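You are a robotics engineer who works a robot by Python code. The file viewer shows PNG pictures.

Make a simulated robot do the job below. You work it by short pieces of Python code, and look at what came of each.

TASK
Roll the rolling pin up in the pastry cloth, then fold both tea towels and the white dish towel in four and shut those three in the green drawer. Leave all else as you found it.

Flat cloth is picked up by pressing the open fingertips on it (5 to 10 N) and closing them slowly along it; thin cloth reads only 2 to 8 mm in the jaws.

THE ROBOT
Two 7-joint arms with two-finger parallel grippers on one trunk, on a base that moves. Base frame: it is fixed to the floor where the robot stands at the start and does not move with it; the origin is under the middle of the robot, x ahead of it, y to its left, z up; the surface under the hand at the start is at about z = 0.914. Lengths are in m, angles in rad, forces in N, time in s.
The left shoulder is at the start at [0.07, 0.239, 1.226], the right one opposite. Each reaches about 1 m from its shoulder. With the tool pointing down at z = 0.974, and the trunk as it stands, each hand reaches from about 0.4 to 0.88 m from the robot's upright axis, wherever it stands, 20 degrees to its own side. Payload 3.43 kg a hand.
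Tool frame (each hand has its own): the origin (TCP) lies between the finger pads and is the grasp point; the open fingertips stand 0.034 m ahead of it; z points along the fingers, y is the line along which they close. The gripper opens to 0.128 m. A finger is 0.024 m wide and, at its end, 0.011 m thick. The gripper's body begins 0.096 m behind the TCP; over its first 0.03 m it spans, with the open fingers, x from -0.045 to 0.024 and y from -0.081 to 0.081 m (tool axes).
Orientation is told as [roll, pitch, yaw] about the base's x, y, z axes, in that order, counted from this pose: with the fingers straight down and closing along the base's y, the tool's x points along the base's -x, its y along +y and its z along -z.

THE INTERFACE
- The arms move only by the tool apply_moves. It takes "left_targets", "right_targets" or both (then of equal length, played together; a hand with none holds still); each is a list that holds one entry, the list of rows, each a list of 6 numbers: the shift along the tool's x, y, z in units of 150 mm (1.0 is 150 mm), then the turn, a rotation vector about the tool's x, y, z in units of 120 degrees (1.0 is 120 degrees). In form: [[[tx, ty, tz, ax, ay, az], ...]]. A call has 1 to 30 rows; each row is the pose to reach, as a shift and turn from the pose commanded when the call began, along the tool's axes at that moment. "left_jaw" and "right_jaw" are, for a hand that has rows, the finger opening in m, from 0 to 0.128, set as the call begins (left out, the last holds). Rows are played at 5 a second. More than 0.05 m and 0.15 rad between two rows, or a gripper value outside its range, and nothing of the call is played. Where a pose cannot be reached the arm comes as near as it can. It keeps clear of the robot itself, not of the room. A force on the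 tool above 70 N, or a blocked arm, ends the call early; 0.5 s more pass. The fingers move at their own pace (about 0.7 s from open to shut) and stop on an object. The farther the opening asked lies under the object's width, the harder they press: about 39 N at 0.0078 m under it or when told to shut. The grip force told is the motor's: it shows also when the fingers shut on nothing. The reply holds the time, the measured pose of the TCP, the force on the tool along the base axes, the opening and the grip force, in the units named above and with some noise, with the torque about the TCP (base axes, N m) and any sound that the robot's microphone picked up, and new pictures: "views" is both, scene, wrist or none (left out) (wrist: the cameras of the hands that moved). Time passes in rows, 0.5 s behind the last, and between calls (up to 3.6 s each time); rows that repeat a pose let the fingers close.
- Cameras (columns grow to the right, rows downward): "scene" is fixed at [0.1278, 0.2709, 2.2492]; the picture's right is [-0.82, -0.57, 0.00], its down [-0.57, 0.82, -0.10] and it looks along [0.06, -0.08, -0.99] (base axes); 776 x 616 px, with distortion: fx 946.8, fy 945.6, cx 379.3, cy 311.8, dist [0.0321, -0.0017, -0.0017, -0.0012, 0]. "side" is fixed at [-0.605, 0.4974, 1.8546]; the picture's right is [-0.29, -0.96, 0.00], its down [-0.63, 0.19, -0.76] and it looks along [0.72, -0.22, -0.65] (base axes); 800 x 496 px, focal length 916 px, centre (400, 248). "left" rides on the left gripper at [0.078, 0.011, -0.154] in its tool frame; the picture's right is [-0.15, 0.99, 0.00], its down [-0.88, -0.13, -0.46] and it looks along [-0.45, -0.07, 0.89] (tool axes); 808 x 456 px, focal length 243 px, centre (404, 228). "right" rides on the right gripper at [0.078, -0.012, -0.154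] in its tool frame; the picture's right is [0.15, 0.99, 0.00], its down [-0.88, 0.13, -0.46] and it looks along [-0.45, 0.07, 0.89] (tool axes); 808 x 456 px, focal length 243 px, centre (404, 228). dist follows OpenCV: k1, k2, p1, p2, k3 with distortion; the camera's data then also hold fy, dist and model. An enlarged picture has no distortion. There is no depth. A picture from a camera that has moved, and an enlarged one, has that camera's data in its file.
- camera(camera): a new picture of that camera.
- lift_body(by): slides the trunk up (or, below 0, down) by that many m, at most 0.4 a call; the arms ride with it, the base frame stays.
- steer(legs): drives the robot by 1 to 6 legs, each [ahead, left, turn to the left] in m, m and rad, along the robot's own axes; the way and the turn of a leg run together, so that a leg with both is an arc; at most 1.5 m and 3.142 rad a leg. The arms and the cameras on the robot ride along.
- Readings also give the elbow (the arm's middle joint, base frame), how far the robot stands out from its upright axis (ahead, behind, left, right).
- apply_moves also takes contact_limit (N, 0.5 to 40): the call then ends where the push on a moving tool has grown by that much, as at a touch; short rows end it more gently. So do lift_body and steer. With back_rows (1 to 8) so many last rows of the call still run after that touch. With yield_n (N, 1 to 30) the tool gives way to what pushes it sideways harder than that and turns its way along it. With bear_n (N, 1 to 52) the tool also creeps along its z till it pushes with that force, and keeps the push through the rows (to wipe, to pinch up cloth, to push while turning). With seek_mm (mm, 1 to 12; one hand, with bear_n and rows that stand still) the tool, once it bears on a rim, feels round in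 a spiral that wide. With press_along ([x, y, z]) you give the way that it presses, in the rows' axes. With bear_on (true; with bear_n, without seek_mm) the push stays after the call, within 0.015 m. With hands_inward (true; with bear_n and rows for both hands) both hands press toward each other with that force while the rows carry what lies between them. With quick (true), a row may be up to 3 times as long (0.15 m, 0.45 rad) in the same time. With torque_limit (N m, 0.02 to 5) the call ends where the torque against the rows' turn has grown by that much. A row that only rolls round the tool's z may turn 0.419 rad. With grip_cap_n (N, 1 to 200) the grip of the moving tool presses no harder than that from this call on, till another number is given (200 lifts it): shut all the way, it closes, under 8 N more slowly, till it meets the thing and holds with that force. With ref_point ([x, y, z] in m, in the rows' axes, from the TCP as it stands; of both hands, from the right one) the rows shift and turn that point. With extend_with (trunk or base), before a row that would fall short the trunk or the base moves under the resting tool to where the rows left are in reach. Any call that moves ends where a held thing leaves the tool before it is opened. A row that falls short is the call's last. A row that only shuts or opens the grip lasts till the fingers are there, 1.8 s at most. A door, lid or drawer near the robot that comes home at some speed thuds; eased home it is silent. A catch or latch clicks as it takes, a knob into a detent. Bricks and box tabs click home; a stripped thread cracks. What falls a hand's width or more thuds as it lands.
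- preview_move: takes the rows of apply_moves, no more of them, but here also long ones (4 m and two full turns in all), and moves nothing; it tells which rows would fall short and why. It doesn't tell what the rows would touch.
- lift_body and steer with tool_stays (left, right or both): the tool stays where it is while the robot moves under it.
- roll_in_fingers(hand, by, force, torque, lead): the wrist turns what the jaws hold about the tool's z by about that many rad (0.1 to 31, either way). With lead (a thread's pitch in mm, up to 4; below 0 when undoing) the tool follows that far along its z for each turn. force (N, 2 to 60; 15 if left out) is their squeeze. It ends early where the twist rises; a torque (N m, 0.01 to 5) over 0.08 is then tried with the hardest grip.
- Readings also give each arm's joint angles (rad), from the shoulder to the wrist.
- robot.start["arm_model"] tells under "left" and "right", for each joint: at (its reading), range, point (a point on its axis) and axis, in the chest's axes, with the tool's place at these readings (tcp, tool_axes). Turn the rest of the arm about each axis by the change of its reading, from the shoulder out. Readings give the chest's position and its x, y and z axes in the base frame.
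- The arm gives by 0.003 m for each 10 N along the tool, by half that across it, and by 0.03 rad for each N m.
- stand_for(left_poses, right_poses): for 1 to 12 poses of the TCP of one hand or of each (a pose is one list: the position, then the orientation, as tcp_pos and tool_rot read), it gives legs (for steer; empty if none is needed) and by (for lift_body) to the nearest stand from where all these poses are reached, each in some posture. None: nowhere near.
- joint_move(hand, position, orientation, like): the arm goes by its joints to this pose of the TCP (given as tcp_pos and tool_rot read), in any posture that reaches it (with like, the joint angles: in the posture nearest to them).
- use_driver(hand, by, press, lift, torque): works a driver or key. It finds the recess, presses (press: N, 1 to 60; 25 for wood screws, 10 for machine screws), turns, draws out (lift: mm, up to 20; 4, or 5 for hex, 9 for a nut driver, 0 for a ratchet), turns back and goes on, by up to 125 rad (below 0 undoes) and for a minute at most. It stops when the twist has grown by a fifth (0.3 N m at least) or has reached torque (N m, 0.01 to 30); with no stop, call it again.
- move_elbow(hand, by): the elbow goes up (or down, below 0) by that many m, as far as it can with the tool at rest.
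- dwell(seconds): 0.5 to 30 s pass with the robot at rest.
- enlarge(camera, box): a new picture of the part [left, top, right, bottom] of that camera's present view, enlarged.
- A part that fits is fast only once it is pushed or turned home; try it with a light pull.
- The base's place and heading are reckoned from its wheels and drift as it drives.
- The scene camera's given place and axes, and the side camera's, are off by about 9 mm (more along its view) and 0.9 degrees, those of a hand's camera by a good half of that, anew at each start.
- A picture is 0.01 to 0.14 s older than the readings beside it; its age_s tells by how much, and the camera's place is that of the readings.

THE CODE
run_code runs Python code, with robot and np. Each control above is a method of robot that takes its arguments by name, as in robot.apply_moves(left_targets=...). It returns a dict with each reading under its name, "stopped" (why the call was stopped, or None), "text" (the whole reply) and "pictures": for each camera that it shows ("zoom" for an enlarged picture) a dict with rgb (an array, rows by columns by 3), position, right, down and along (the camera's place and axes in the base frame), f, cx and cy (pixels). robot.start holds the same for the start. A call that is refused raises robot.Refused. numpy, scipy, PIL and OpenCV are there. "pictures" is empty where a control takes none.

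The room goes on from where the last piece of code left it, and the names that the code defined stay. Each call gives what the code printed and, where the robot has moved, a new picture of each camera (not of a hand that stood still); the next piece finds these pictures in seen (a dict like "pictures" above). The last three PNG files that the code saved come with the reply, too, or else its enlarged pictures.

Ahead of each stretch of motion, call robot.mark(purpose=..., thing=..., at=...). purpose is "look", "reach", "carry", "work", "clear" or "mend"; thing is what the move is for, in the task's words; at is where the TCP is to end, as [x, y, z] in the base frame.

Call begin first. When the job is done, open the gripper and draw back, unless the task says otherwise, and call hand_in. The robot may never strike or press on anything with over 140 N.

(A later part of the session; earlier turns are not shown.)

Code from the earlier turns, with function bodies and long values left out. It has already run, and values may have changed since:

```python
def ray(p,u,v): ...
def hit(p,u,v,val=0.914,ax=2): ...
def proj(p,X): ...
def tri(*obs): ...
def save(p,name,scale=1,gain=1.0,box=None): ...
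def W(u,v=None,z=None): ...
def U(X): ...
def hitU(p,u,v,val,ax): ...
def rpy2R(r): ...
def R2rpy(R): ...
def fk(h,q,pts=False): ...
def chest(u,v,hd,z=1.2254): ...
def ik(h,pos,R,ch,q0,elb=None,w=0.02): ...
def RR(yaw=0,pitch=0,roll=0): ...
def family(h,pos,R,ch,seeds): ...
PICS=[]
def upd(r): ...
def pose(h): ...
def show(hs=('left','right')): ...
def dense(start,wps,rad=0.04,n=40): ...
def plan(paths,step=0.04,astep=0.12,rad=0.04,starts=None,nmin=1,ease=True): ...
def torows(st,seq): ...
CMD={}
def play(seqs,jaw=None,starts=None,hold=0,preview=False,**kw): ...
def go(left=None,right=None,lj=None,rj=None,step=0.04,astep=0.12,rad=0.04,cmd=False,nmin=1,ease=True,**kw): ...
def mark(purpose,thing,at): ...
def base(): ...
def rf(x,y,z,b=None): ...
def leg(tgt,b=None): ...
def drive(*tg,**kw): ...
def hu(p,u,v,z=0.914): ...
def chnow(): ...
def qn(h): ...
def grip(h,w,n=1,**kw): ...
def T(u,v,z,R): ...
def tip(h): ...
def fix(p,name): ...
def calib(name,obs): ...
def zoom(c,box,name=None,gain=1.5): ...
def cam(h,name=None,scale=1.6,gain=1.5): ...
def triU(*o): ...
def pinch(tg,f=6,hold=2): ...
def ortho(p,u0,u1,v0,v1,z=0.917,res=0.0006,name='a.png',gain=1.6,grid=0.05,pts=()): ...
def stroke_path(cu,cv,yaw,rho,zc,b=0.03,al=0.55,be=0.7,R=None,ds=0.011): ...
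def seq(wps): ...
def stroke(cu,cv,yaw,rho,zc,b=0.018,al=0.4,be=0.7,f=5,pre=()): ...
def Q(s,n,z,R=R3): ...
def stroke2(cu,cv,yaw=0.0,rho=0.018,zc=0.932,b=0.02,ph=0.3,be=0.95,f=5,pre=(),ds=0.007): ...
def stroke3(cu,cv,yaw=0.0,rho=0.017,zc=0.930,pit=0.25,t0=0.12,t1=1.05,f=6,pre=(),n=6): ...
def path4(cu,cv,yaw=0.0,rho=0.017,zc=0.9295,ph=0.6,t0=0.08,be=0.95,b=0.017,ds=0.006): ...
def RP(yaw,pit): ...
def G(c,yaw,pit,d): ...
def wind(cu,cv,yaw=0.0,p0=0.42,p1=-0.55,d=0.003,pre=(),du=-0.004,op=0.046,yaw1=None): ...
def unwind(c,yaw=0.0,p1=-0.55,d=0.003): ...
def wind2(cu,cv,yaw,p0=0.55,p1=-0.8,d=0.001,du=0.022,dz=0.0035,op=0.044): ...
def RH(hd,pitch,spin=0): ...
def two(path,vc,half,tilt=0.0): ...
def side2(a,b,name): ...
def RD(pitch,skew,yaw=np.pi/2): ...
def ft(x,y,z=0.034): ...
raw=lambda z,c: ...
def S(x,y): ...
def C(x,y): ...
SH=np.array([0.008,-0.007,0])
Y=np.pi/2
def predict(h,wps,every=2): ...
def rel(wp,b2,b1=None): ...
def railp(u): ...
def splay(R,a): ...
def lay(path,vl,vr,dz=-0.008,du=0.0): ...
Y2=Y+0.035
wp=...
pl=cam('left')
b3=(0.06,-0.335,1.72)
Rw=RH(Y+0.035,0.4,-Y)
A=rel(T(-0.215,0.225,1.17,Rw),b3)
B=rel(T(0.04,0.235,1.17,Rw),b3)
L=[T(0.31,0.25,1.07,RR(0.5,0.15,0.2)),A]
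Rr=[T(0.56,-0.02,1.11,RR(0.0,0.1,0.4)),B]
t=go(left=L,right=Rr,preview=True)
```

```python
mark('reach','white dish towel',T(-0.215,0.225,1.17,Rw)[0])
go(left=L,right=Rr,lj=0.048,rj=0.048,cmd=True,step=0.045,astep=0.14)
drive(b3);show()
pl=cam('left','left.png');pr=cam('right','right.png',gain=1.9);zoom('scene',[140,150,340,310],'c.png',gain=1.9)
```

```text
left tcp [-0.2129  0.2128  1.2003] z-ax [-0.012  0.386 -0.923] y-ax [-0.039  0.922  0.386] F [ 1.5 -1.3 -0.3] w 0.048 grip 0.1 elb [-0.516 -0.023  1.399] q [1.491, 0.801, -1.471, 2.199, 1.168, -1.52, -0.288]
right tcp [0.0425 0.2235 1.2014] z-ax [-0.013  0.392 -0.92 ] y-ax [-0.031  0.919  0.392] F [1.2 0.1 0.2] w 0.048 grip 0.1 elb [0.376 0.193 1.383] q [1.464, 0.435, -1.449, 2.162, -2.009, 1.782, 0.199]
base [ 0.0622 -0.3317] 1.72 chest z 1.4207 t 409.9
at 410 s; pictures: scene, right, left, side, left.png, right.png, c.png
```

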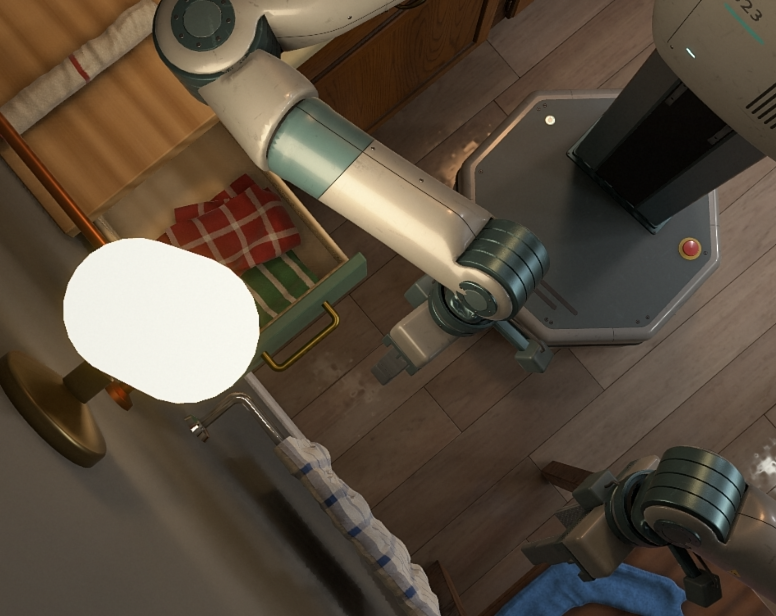

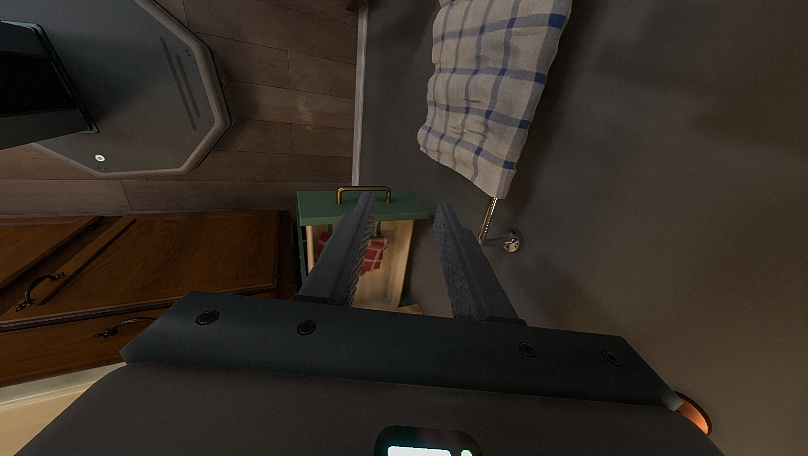

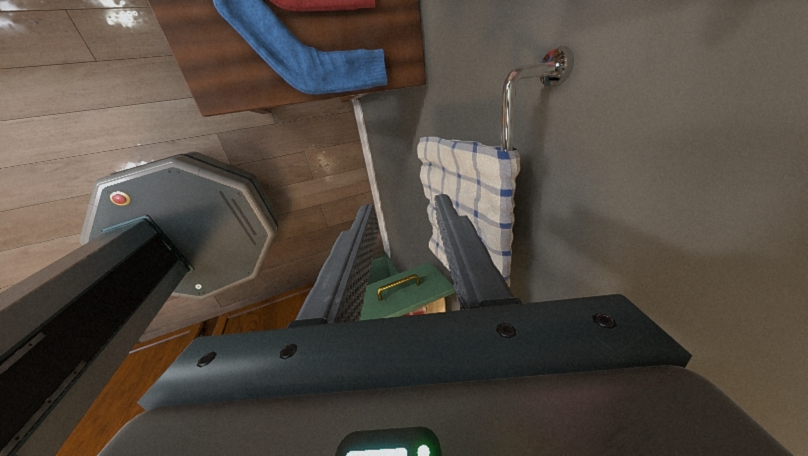

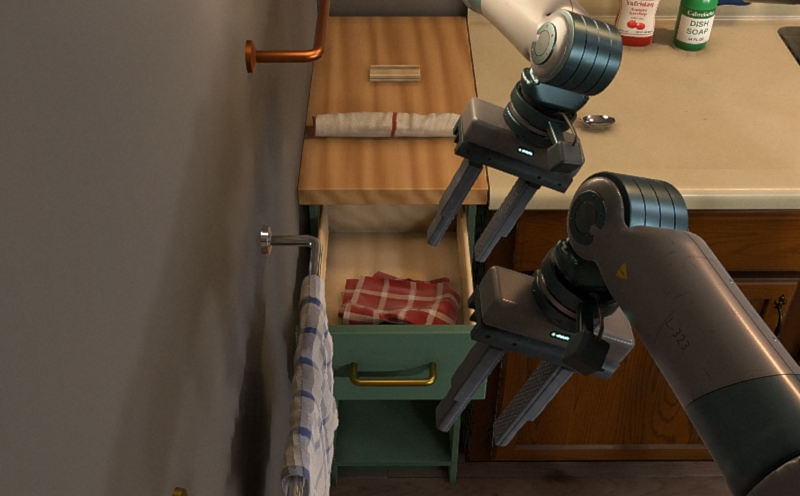

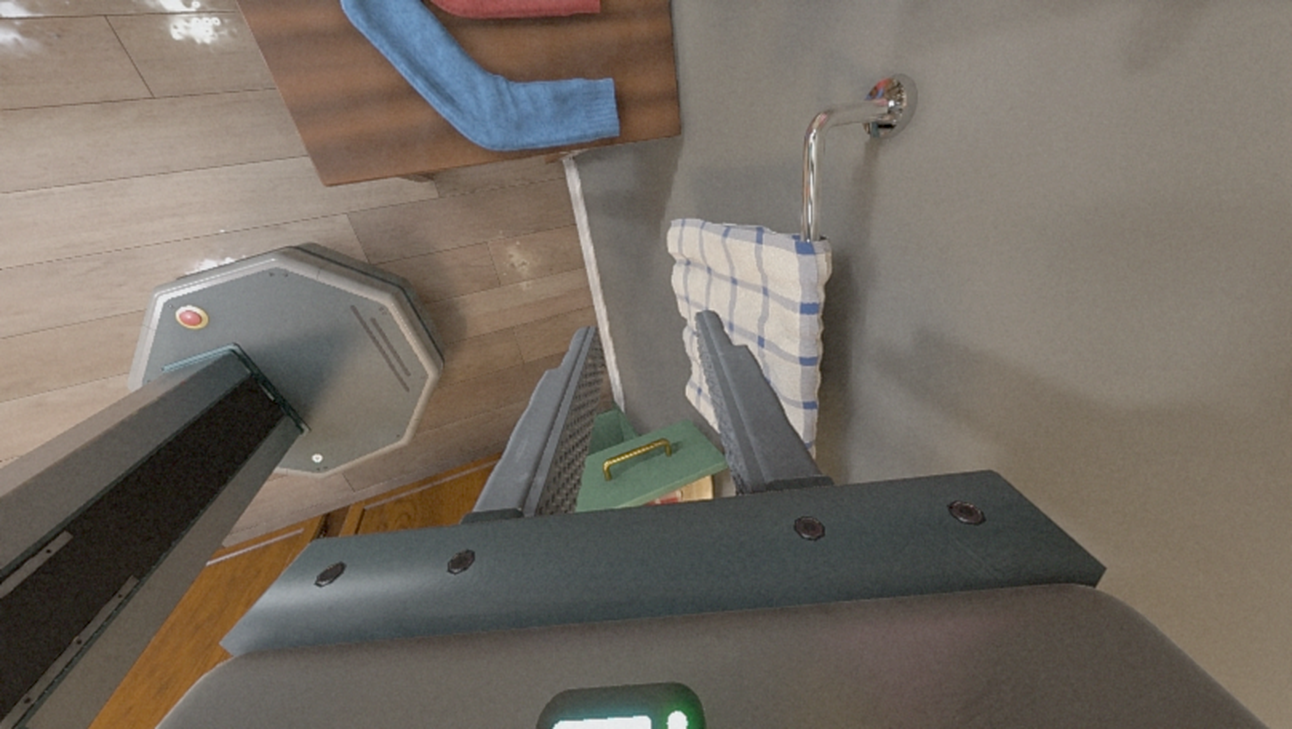

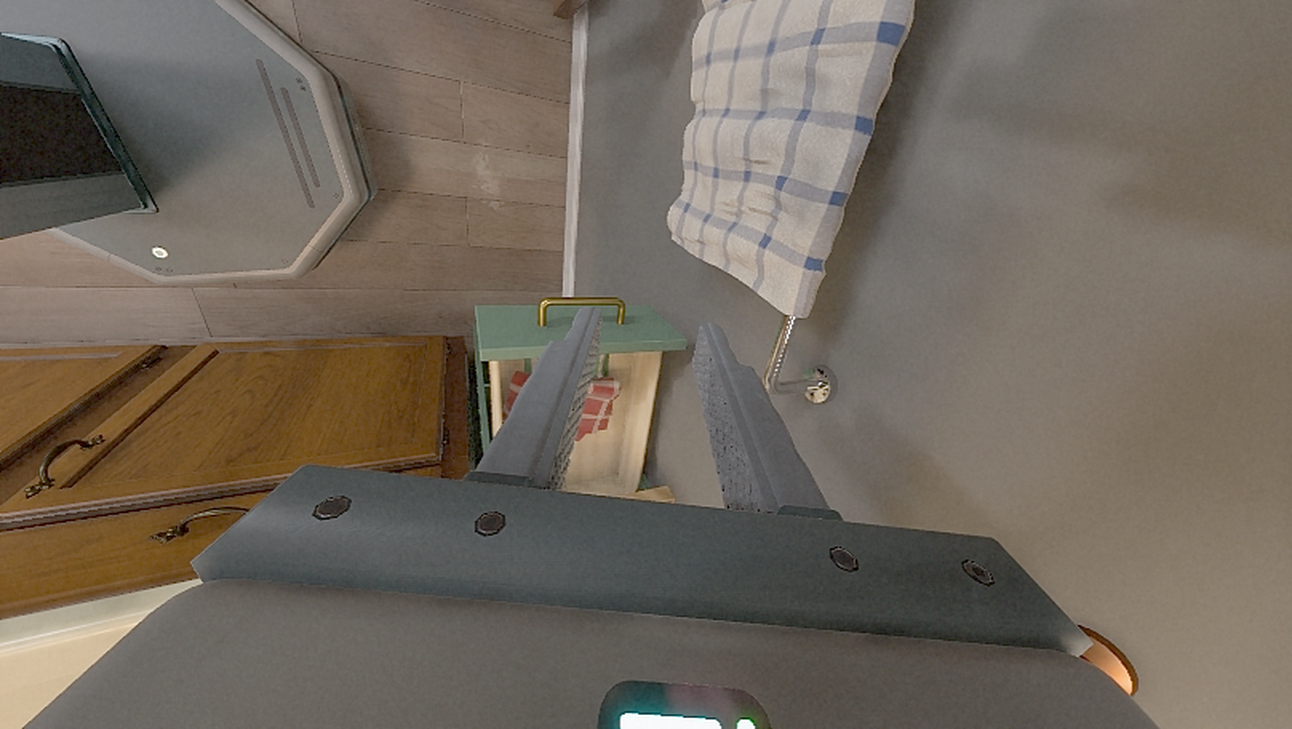

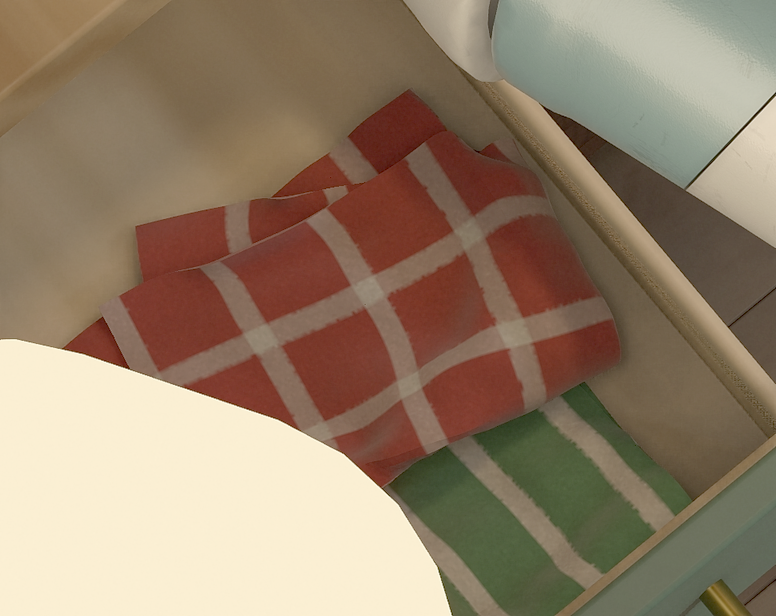

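```python
zs=zoom('side',[325,255,475,335],'a.png',gain=1.8);zc=zoom('scene',[150,170,270,262],'b.png',gain=2.0);zr=zoom('right',[340,215,410,290],'c.png',gain=2.2)
```

```text
at 410 s; pictures: a.png, b.png, c.png
```

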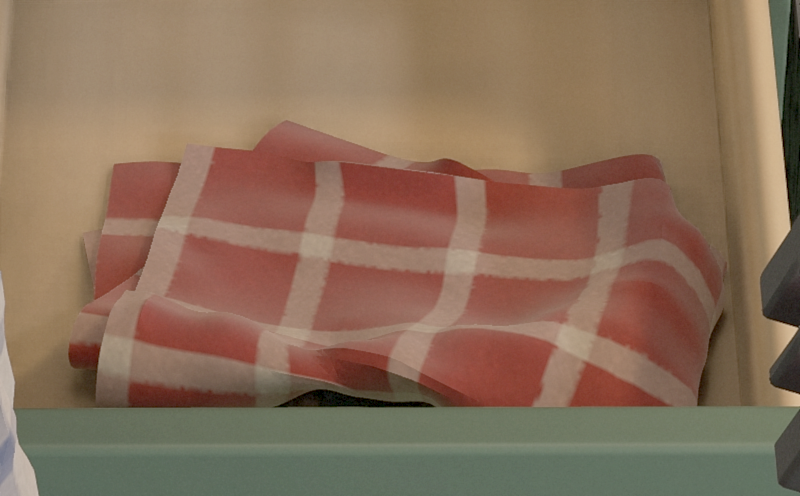

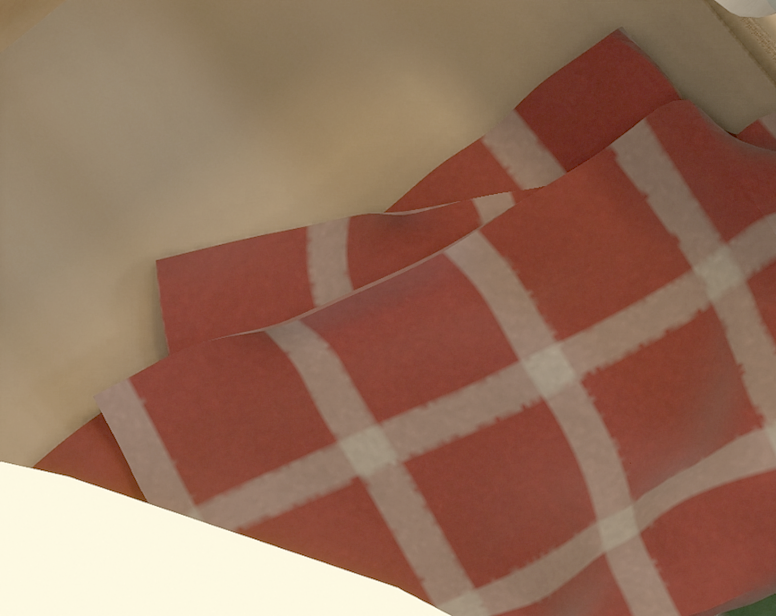

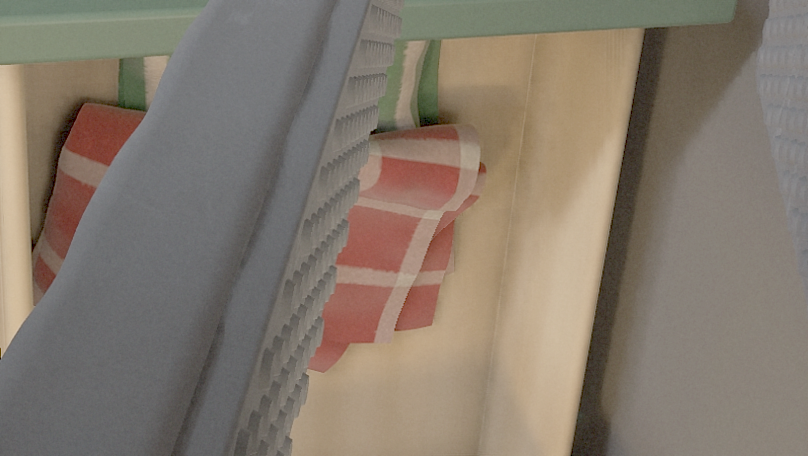

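```python
k=1.6
print('flanges',hu(pr,820/k,384/k,1.1045),hu(pl,890/k,105/k,1.1045))
print('rail',hu(pr,790/k,320/k,1.1045),hu(pr,772/k,378/k,1.1045),hu(pl,808/k,232/k,1.1045),hu(pl,812/k,150/k,1.1045))
print('edges',hu(pr,800/k,317/k,1.115),hu(pl,818/k,240/k,1.115))
print('mid stripes',[hu(pl,x/k,y_/k,1.117).round(3) for x,y_ in((805,247),(808,307),(809,361),(809,405))],[hu(pr,x/k,y_/k,1.117).round(3) for x,y_ in((815,264),(838,198),(863,124),(890,33))])
print('stereo',triU((pl,809/k,361/k),(pr,890/k,33/k)),triU((pl,809/k,405/k),(pr,863/k,124/k)))
for v in(0.36,0.375):print('hem',hitU(pl,672/k,222/k,v,1),hitU(pr,670/k,237/k,v,1))
zs=zoom('side',[250,260,380,496],'a.png');zoom('left',[400,110,540,200],'b.png')
```

```text
flanges [0.1258 0.4755 1.1045] [-0.3123  0.4593  1.1045]
rail [0.0577 0.404  1.1045] [0.1153 0.4077 1.1045] [-0.2336  0.3913  1.1045] [-0.2892  0.3895  1.1045]
edges [0.0507 0.4023 1.115 ] [-0.2287  0.3915  1.115 ]
mid stripes [array([-0.226,  0.378,  1.117]), array([-0.178,  0.385,  1.117]), array([-0.128,  0.391,  1.117]), array([-0.082,  0.395,  1.117])] [array([0.007, 0.395, 1.117]), array([-0.04 ,  0.394,  1.117]), array([-0.086,  0.392,  1.117]), array([-0.132,  0.387,  1.117])]
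stereo (array([-0.1311,  0.3858,  1.12  ]), [0.0014, 0.0014]) (array([-0.0852,  0.3908,  1.1197]), [0.0012, 0.0012])
hem [-0.2351  0.36    0.931 ] [0.0262 0.36   0.9422]
hem [-0.2311  0.375   0.8996] [0.0304 0.375  0.9139]
at 410 s; pictures: a.png, b.png
```

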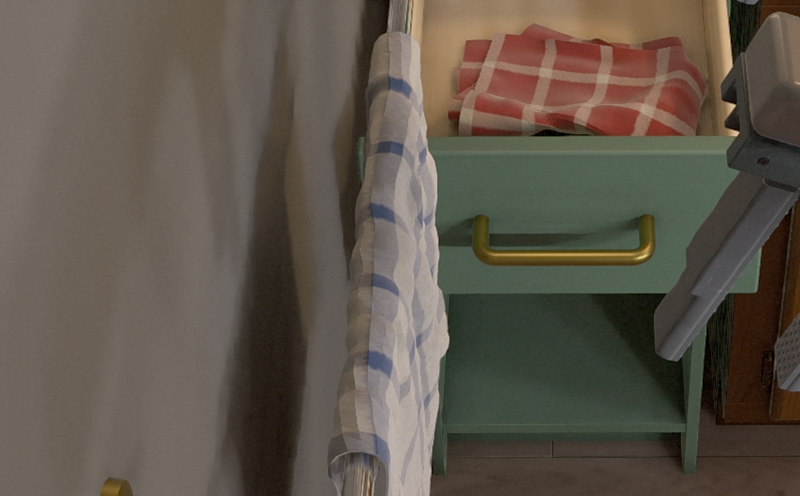

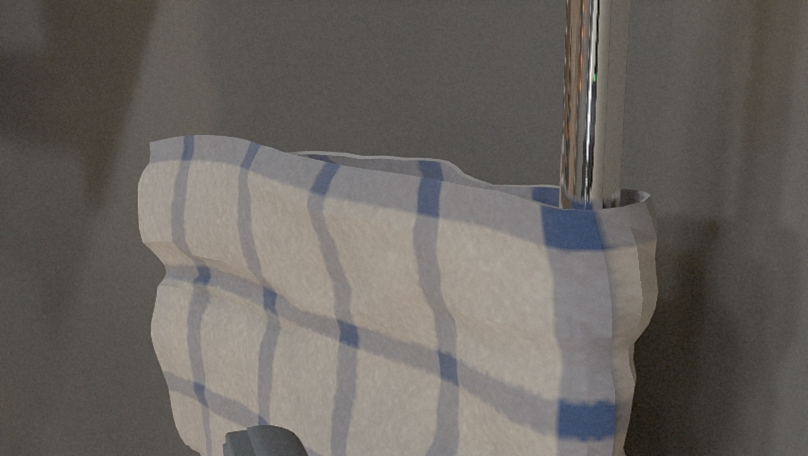

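```python
def findpic(h,tcp):
    return min([x for x in PICS if x[0]==h],key=lambda x:np.linalg.norm(U(x[2][0])-np.array(tcp)))[1]
p1=findpic('left',(0.4236,0.1093,1.1216));p2=findpic('left',(0.3412,0.257,0.9937))
print(triU((p1,1168/1.6,218/1.6),(p2,671,263)),triU((p1,1178/1.6,242/1.6),(p2,668,282)))
p3=findpic('left',(0.4017,0.1914,1.166));p4=findpic('left',(0.2816,0.2657,0.9734))
print(triU((p3,1063/1.6,168/1.6),(p4,630,257)),triU((p3,1073/1.6,191/1.6),(p4,627,277)))
```

```text
(array([0.0517, 0.389 , 0.8963]), [0.0001, 0.0001]) (array([0.0549, 0.4085, 0.908 ]), [0.0003, 0.0003])
(array([0.0459, 0.3964, 0.8869]), [0.0009, 0.0009]) (array([0.0467, 0.4198, 0.8962]), [0.0009, 0.0009])
at 410 s; pictures: none, as the robot has not moved
```

```python
ry=0.044;Rw=RH(Y+ry,0.4,-Y);aw=U(Rw[:,2])
gl=np.array([-0.207,0.3925,1.1045]);gr=np.array([0.029,0.403,1.1045])
L=[T(-0.21,0.33,1.165,Rw),T(*(gl-0.03*aw),Rw)];Rr=[T(0.035,0.34,1.165,Rw),T(*(gr-0.03*aw),Rw)]
t=go(left=L,right=Rr,preview=True);print(t)
if 'short' not in t:
    mark('reach','white dish towel',T(*gl,Rw)[0])
    go(left=L,right=Rr,step=0.035);show()
    zl2=zoom('left',[280,100,540,280],'a.png',gain=1.7);zr2=zoom('right',[280,100,540,280],'b.png',gain=2.0)
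```

```text
every row is in reach
left tcp [-0.206   0.3668  1.1641] z-ax [-0.012  0.386 -0.923] y-ax [-0.039  0.922  0.386] F [ 1.8 -1.7 -0.1] w 0.048 grip 0.0 elb [-0.45   0.04   1.377] q [1.447, 0.586, -1.477, 1.662, 1.14, -1.375, -0.583]
right tcp [0.0303 0.3776 1.164 ] z-ax [-0.012  0.389 -0.921] y-ax [-0.04   0.92   0.389] F [1.5 0.2 0.3] w 0.048 grip 0.1 elb [0.363 0.195 1.384] q [1.478, 0.401, -1.532, 1.672, -2.054, 1.506, -0.187]
base [ 0.0622 -0.3317] 1.72 chest z 1.4203 t 411.6
  > left joints allow a turn about the tool's z of: [2.443, -4.189]
  > right joints allow a turn about the tool's z of: [3.665, -2.967]
at 412 s; pictures: scene, right, left, side, a.png, b.png
```

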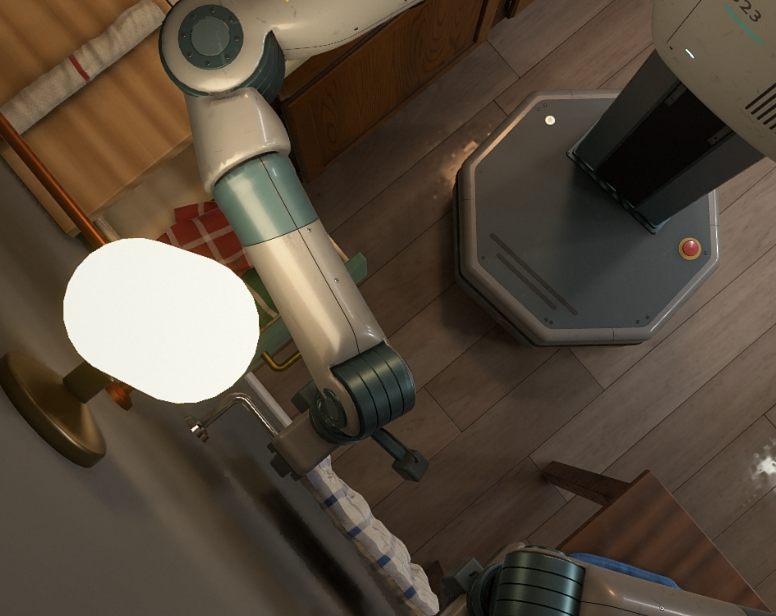

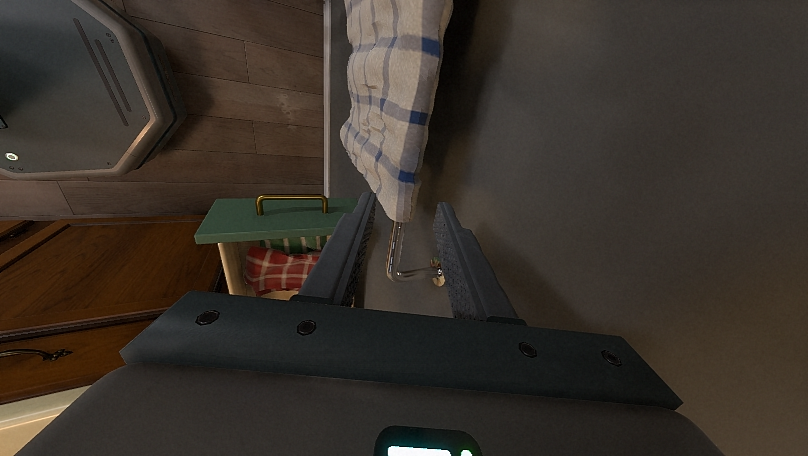

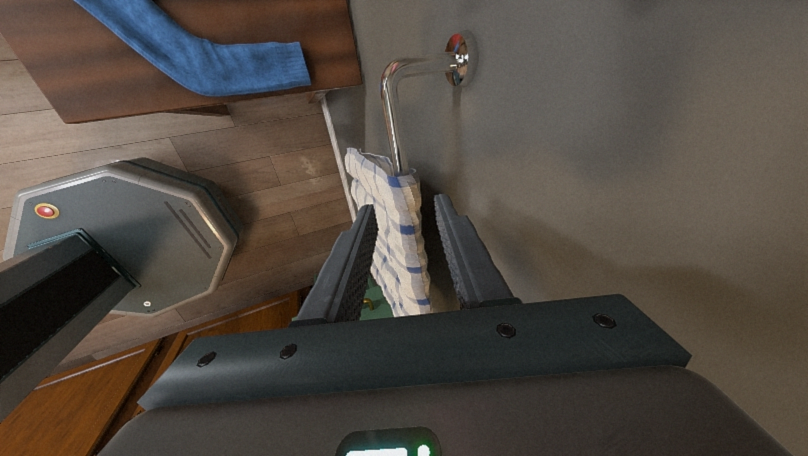

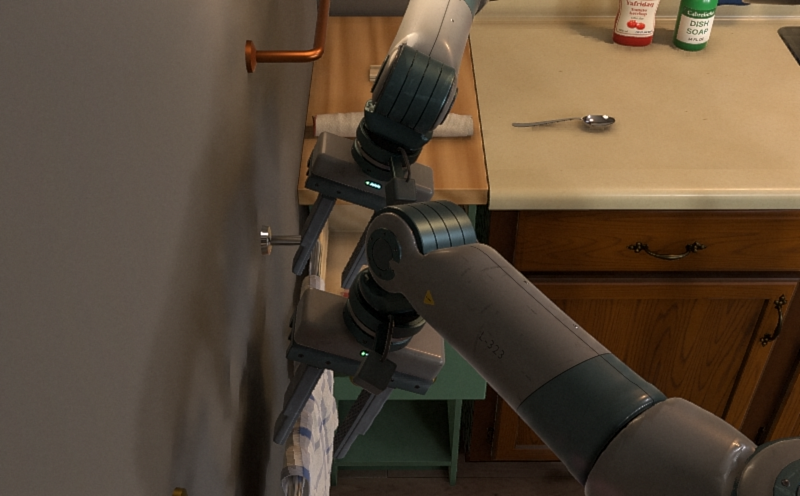

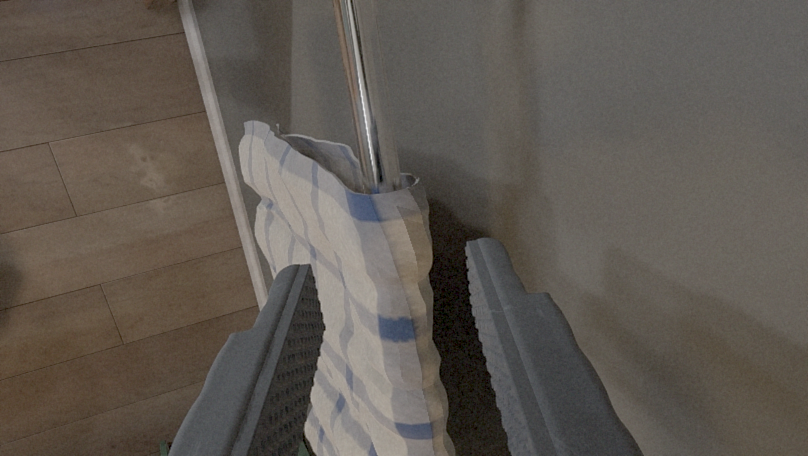

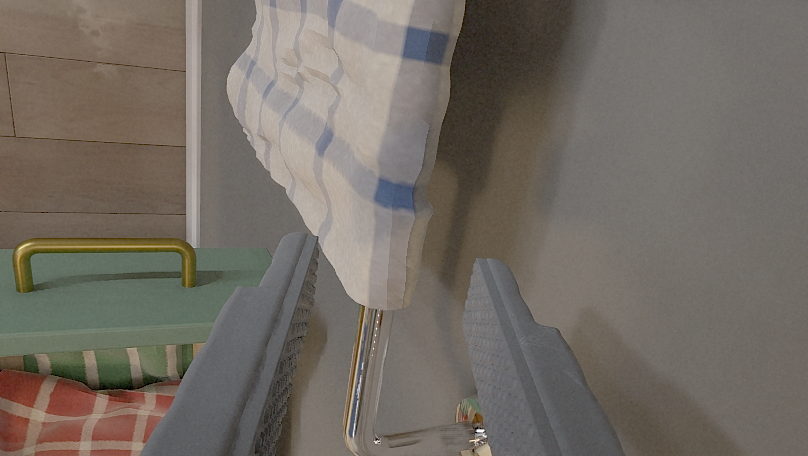

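```python
rl=hu(zl2,378-3,170-13,1.1045);rr=hu(zr2,376-2,320-6,1.1045);el=hu(zl2,385-3,193-13,1.116);er_=hu(zr2,385-2,308-6,1.116)
print(rl,rr,el,er_, triU((pl,808/k,232/k),(zl2,380,175)),triU((pr,790/k,320/k),(zr2,376,316)))
gl=np.array([el[0]+0.021,rl[1]+0.044*(el[0]+0.021-rl[0]),1.1045]);gr=np.array([er_[0]-0.021,rr[1]+0.044*(er_[0]-0.021-rr[0]),1.1045]);print(gl,gr)
go(left=[T(*(gl+0.016*aw),Rw)],right=[T(*(gr+0.016*aw),Rw)],cmd=True,step=0.02)
play({h:[CMD[h]] for h in('left','right')},{'left':0.0,'right':0.0},dict(CMD),grip_cap_n=10);show()
mark('work','white dish towel',T(*(gl-0.02*aw),Rw)[0])
go(left=[T(*(gl-0.02*aw),Rw)],right=[T(*(gr-0.02*aw),Rw)],cmd=True,step=0.006)
play({h:[CMD[h]] for h in('left','right')},{'left':0.0,'right':0.0},dict(CMD),grip_cap_n=35);show()
zoom('left',[280,100,540,280],'a.png',gain=1.7);zoom('right',[280,100,540,280],'b.png',gain=2.0)
```

```text
[-0.2387  0.3911  1.1045] [0.0594 0.4022 1.1045] [-0.2331  0.3885  1.116 ] [0.0484 0.3991 1.116 ] (array([-0.2326,  0.3926,  1.1033]), [0.0007, 0.0007]) (array([0.0574, 0.401 , 1.108 ]), [0.001, 0.001])
[-0.2121  0.3923  1.1045] [0.0274 0.4008 1.1045]
left tcp [-0.2122  0.3843  1.1206] z-ax [-0.018  0.389 -0.921] y-ax [-0.037  0.92   0.389] F [ 1.5 -3.  -0.6] w 0.0164 grip 10.9 elb [-0.44   0.043  1.357] q [1.396, 0.562, -1.511, 1.574, 1.094, -1.295, -0.618]
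right tcp [0.0276 0.3936 1.1217] z-ax [-0.012  0.387 -0.922] y-ax [-0.042  0.921  0.388] F [ 1.7 -1.2  2.3] w 0.0164 grip 11.0 elb [0.355 0.194 1.361] q [1.421, 0.38, -1.56, 1.588, -2.105, 1.436, -0.22]
base [ 0.0622 -0.3317] 1.72 chest z 1.4214 t 415.8
  > left joints allow a turn about the tool's z of: [2.443, -4.712]
  > right joints allow a turn about the tool's z of: [3.84, -2.967]
Traceback (most recent call last):
  File "code147", line 8, in <module>
    play({h:[CMD[h]] for h in('left','right')},{'left':0.0,'right':0.0},dict(CMD),grip_cap_n=35);show()
             ~~~^^^
KeyError: 'left'
at 418 s; pictures: scene, right, left, side
```

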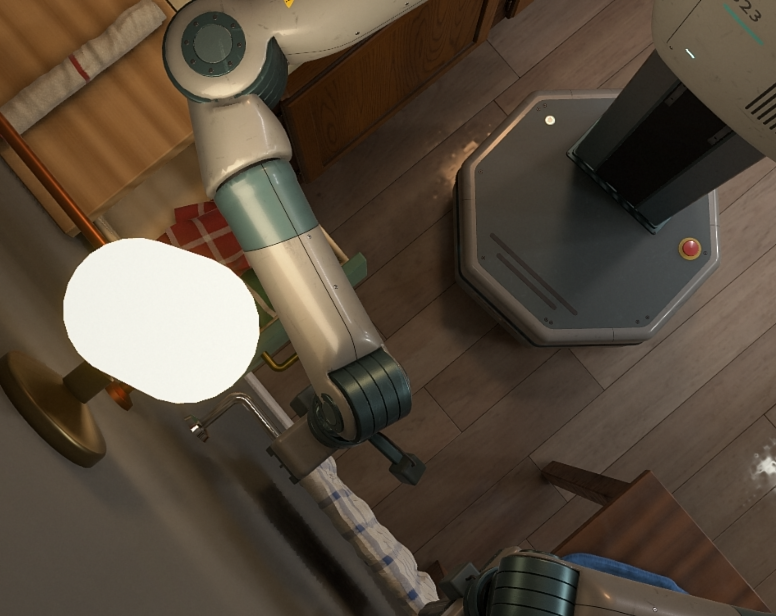

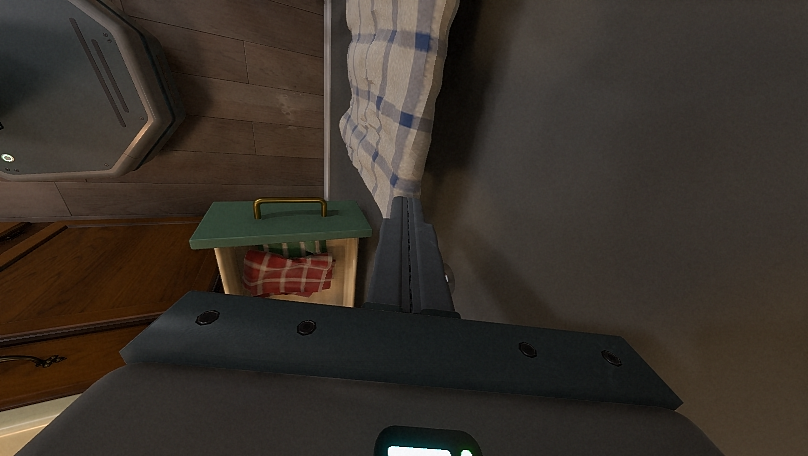

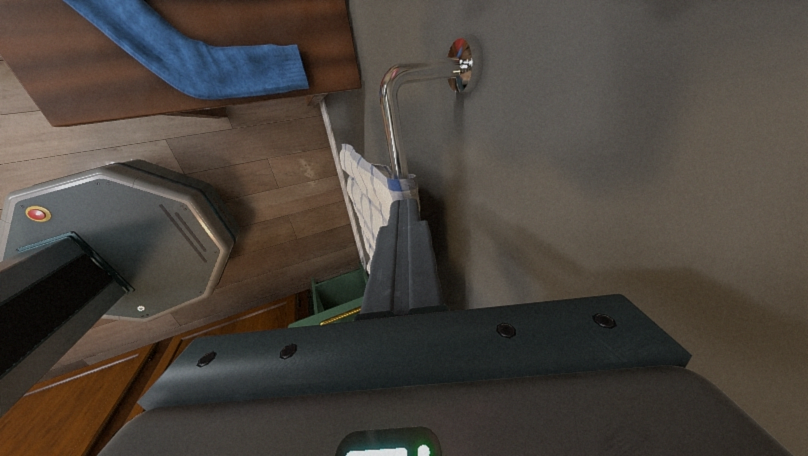

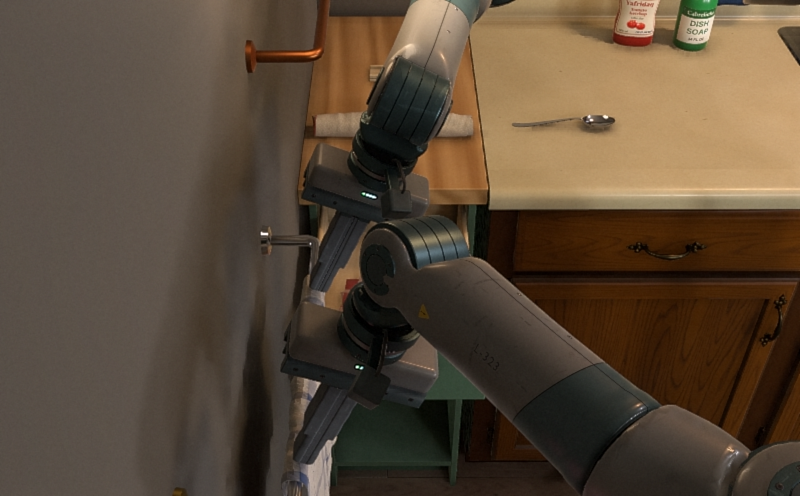

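```python
show();print((tip('left')-gl)@aw,(tip('right')-gr)@aw)
zoom('left',[330,130,480,250],'a.png',gain=1.7);zoom('right',[330,130,480,250],'b.png',gain=2.0);zoom('side',[260,400,380,496],'c.png')
```

```text
STOPPED stopped in row 7 (left hand): the held thing left the tool; the commanded pose is now the measured one
left tcp [-0.211   0.3719  1.1515] z-ax [-0.018  0.389 -0.921] y-ax [-0.044  0.92   0.389] F [ 1.7 -0.8 -0.6] w 0.0 grip 10.1 elb [-0.449  0.04   1.372] q [1.431, 0.583, -1.491, 1.641, 1.121, -1.351, -0.588]
right tcp [0.0284 0.3809 1.1513] z-ax [-0.014  0.387 -0.922] y-ax [-0.041  0.921  0.388] F [1.8 0.3 0. ] w 0.0 grip 0.1 elb [0.359 0.195 1.377] q [1.457, 0.394, -1.539, 1.649, -2.072, 1.487, -0.194]
base [ 0.0622 -0.3317] 1.72 chest z 1.4214 t 417.8
  > left joints allow a turn about the tool's z of: [2.443, -4.712]
  > right joints allow a turn about the tool's z of: [3.84, -2.967]
  > stopped in row 7 (left hand): the held thing left the tool; the commanded pose is now the measured one
-0.01725345395308588 -0.016859570779109035
at 419 s; pictures: a.png, b.png, c.png
```

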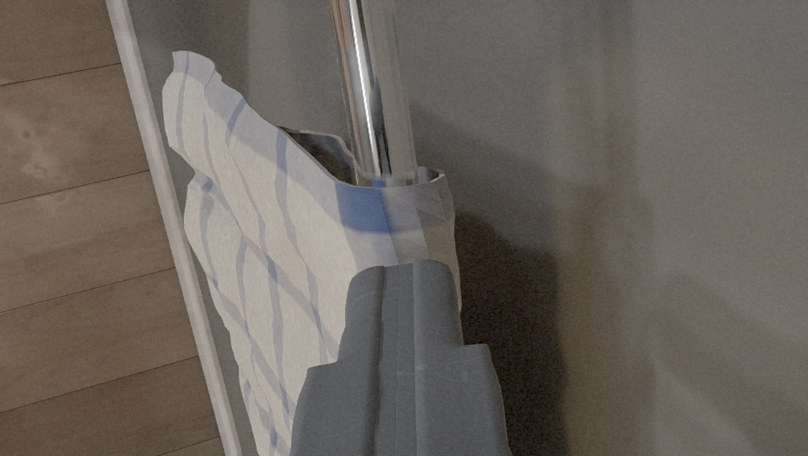

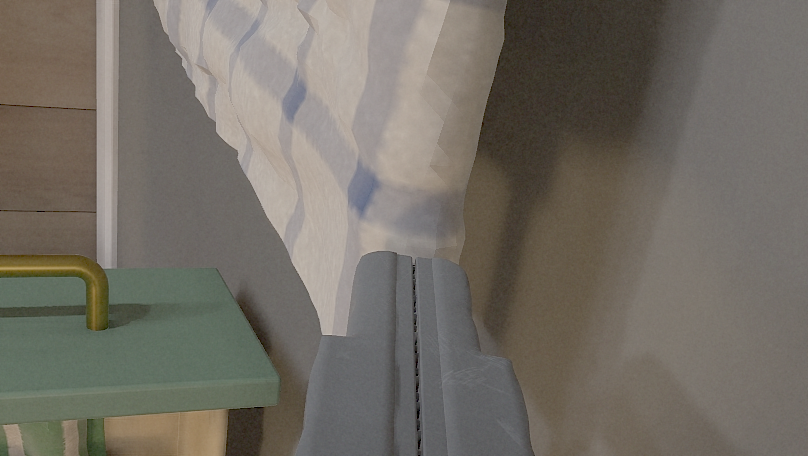

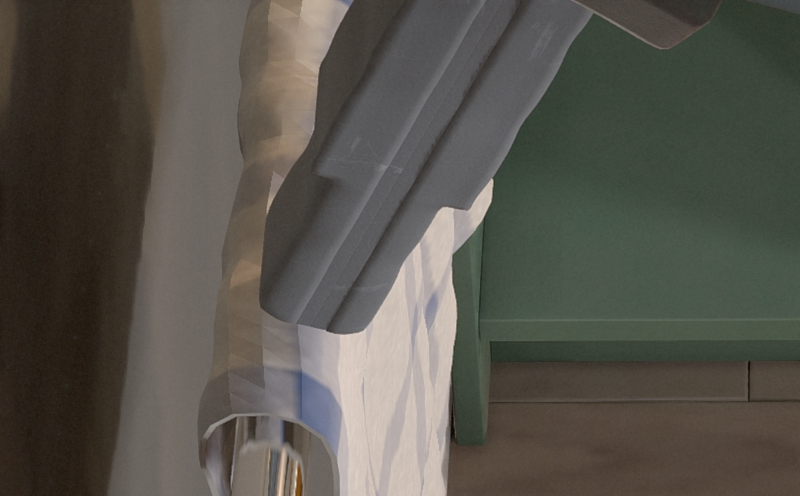

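```python
zl=zoom('left',[330,130,480,250]);zr=zoom('right',[330,60,480,250],'b.png',gain=2.0)
print('left edge',hu(zl,400-4,187-19,1.117))
pc=cam('side');print(hitU(pc,312,277,1.117,2)+SH)
for tl_,tr_ in((0.9,1.1),(0.9,0.95),(0.8,0.8)):
    RgL=RH(Y+ry,tl_);RgR=RH(Y+ry,tr_);aL=U(RgL[:,2]);aR=U(RgR[:,2])
    gl=np.array([-0.212,0.3923,1.1045]);gr=np.array([0.0274,0.401,1.1045])
    L=[T(-0.213,0.36,1.145,RH(Y+ry,0.6,-0.8)),T(*(gl-0.03*aL),RgL),T(*(gl-0.008*aL),RgL),T(-0.19,0.2,1.19,RgL)]
    Rr=[T(0.03,0.37,1.145,RH(Y+ry,0.7,-0.8)),T(*(gr-0.03*aR),RgR),T(*(gr-0.008*aR),RgR),T(0.0,0.21,1.19,RH(Y+ry,0.7))]
    print(tl_,tr_,go(left=L,right=Rr,preview=True)[:200])
```

```text
left edge [-0.2386  0.39    1.117 ]
[0.0571 0.3969 1.117 ]
0.9 1.1 left hand would fall short: row 21 (row 21: joint 4 at its end (1 is at the shoulder); short by 0.021 m and 0.0 rad; the last pose is in reach with the trunk moved by -0.2 m; with extend_with the robo
0.9 0.95 left hand would fall short: row 21 (row 21: joint 4 at its end (1 is at the shoulder); short by 0.021 m and 0.0 rad; the last pose is in reach with the trunk moved by -0.2 m; with extend_with the robo
0.8 0.8 left hand would fall short: row 20 (row 20: joint 4 at its end (1 is at the shoulder); short by 0.006 m and 0.0 rad; the last pose is in reach with the trunk moved by -0.15 m; with extend_with the rob
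at 419 s; pictures: scene, side, b.png
```

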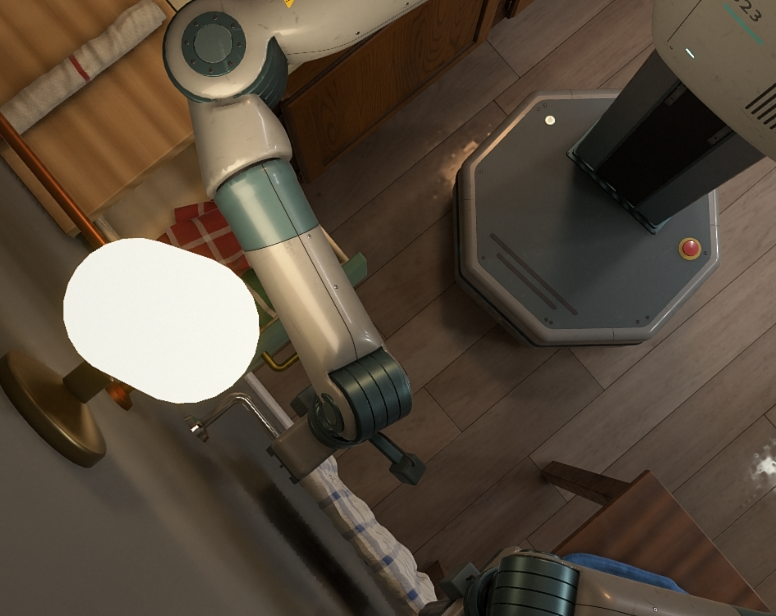

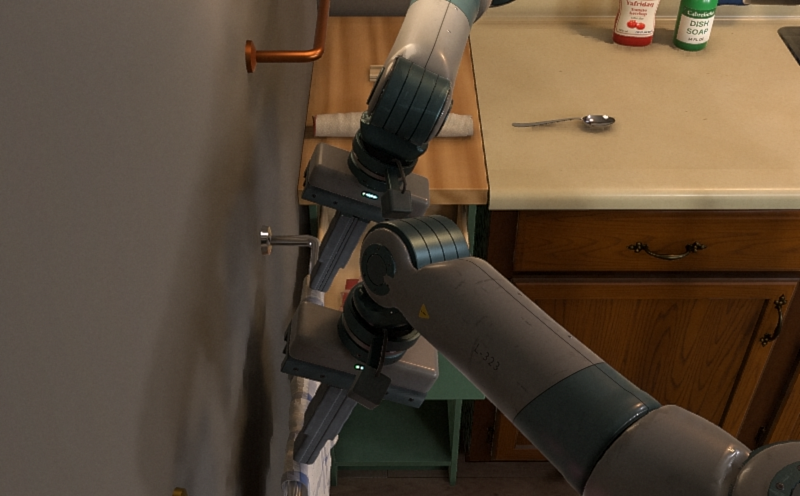

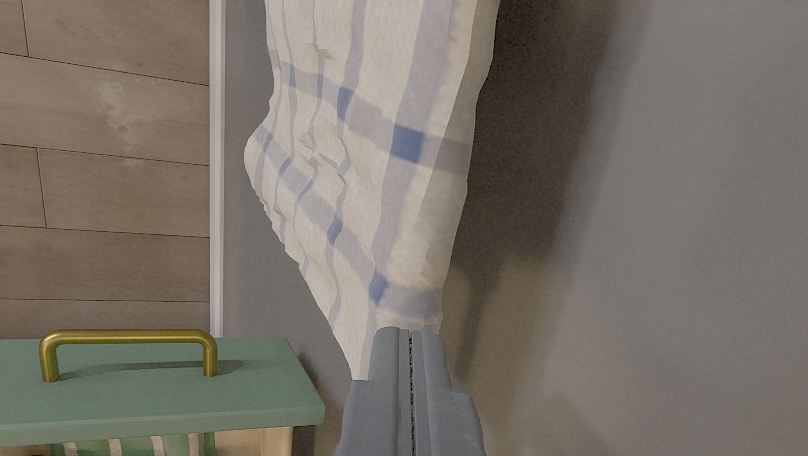

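```python
RgL=RH(Y+ry,0.9);RgR=RH(Y+ry,1.1);aL=U(RgL[:,2]);aR=U(RgR[:,2])
gl=np.array([-0.215,0.3923,1.1045]);gr=np.array([0.030,0.401,1.1045])
L=[T(-0.213,0.368,1.14,RH(Y+ry,0.6,-0.9)),T(*(gl-0.03*aL),RgL)]
Rr=[T(0.03,0.374,1.138,RH(Y+ry,0.7,-0.9)),T(*(gr-0.03*aR),RgR)]
t=go(left=L,right=Rr,preview=True);print(t)
if 'short' not in t:
    mark('mend','white dish towel',T(*gl,RgL)[0])
    go(left=L,right=Rr,lj=0.05,rj=0.05,grip_cap_n=200,astep=0.14,rad=0.01);show()
    zl2=zoom('left',[280,110,540,290],'a.png',gain=1.7);zr2=zoom('right',[280,110,540,290],'b.png',gain=2.0)
    pl=cam('left','left.png')
```

```text
every row is in reach
left tcp [-0.213   0.3429  1.1445] z-ax [-0.036  0.781 -0.624] y-ax [-0.999 -0.044  0.002] F [ 1.9 -2.4 -0.3] w 0.0496 grip 0.2 elb [-0.475 -0.04   1.236] q [0.974, 0.682, -1.14, 2.019, 0.375, -1.346, 1.091]
right tcp [0.0328 0.3444 1.1331] z-ax [-0.041  0.891 -0.453] y-ax [-0.999 -0.047 -0.003] F [ 4.3 -0.   1.3] w 0.0504 grip 0.1 elb [0.316 0.203 1.429] q [1.632, 0.279, -2.194, 2.028, -2.813, 1.576, -0.925]
base [ 0.0622 -0.3317] 1.72 chest z 1.422 t 422.0
  > left joints allow a turn about the tool's z of: [5.236, -3.142]
  > right joints allow a turn about the tool's z of: [4.014, -2.443]
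at 422 s; pictures: scene, right, left, side, a.png, b.png, left.png
```

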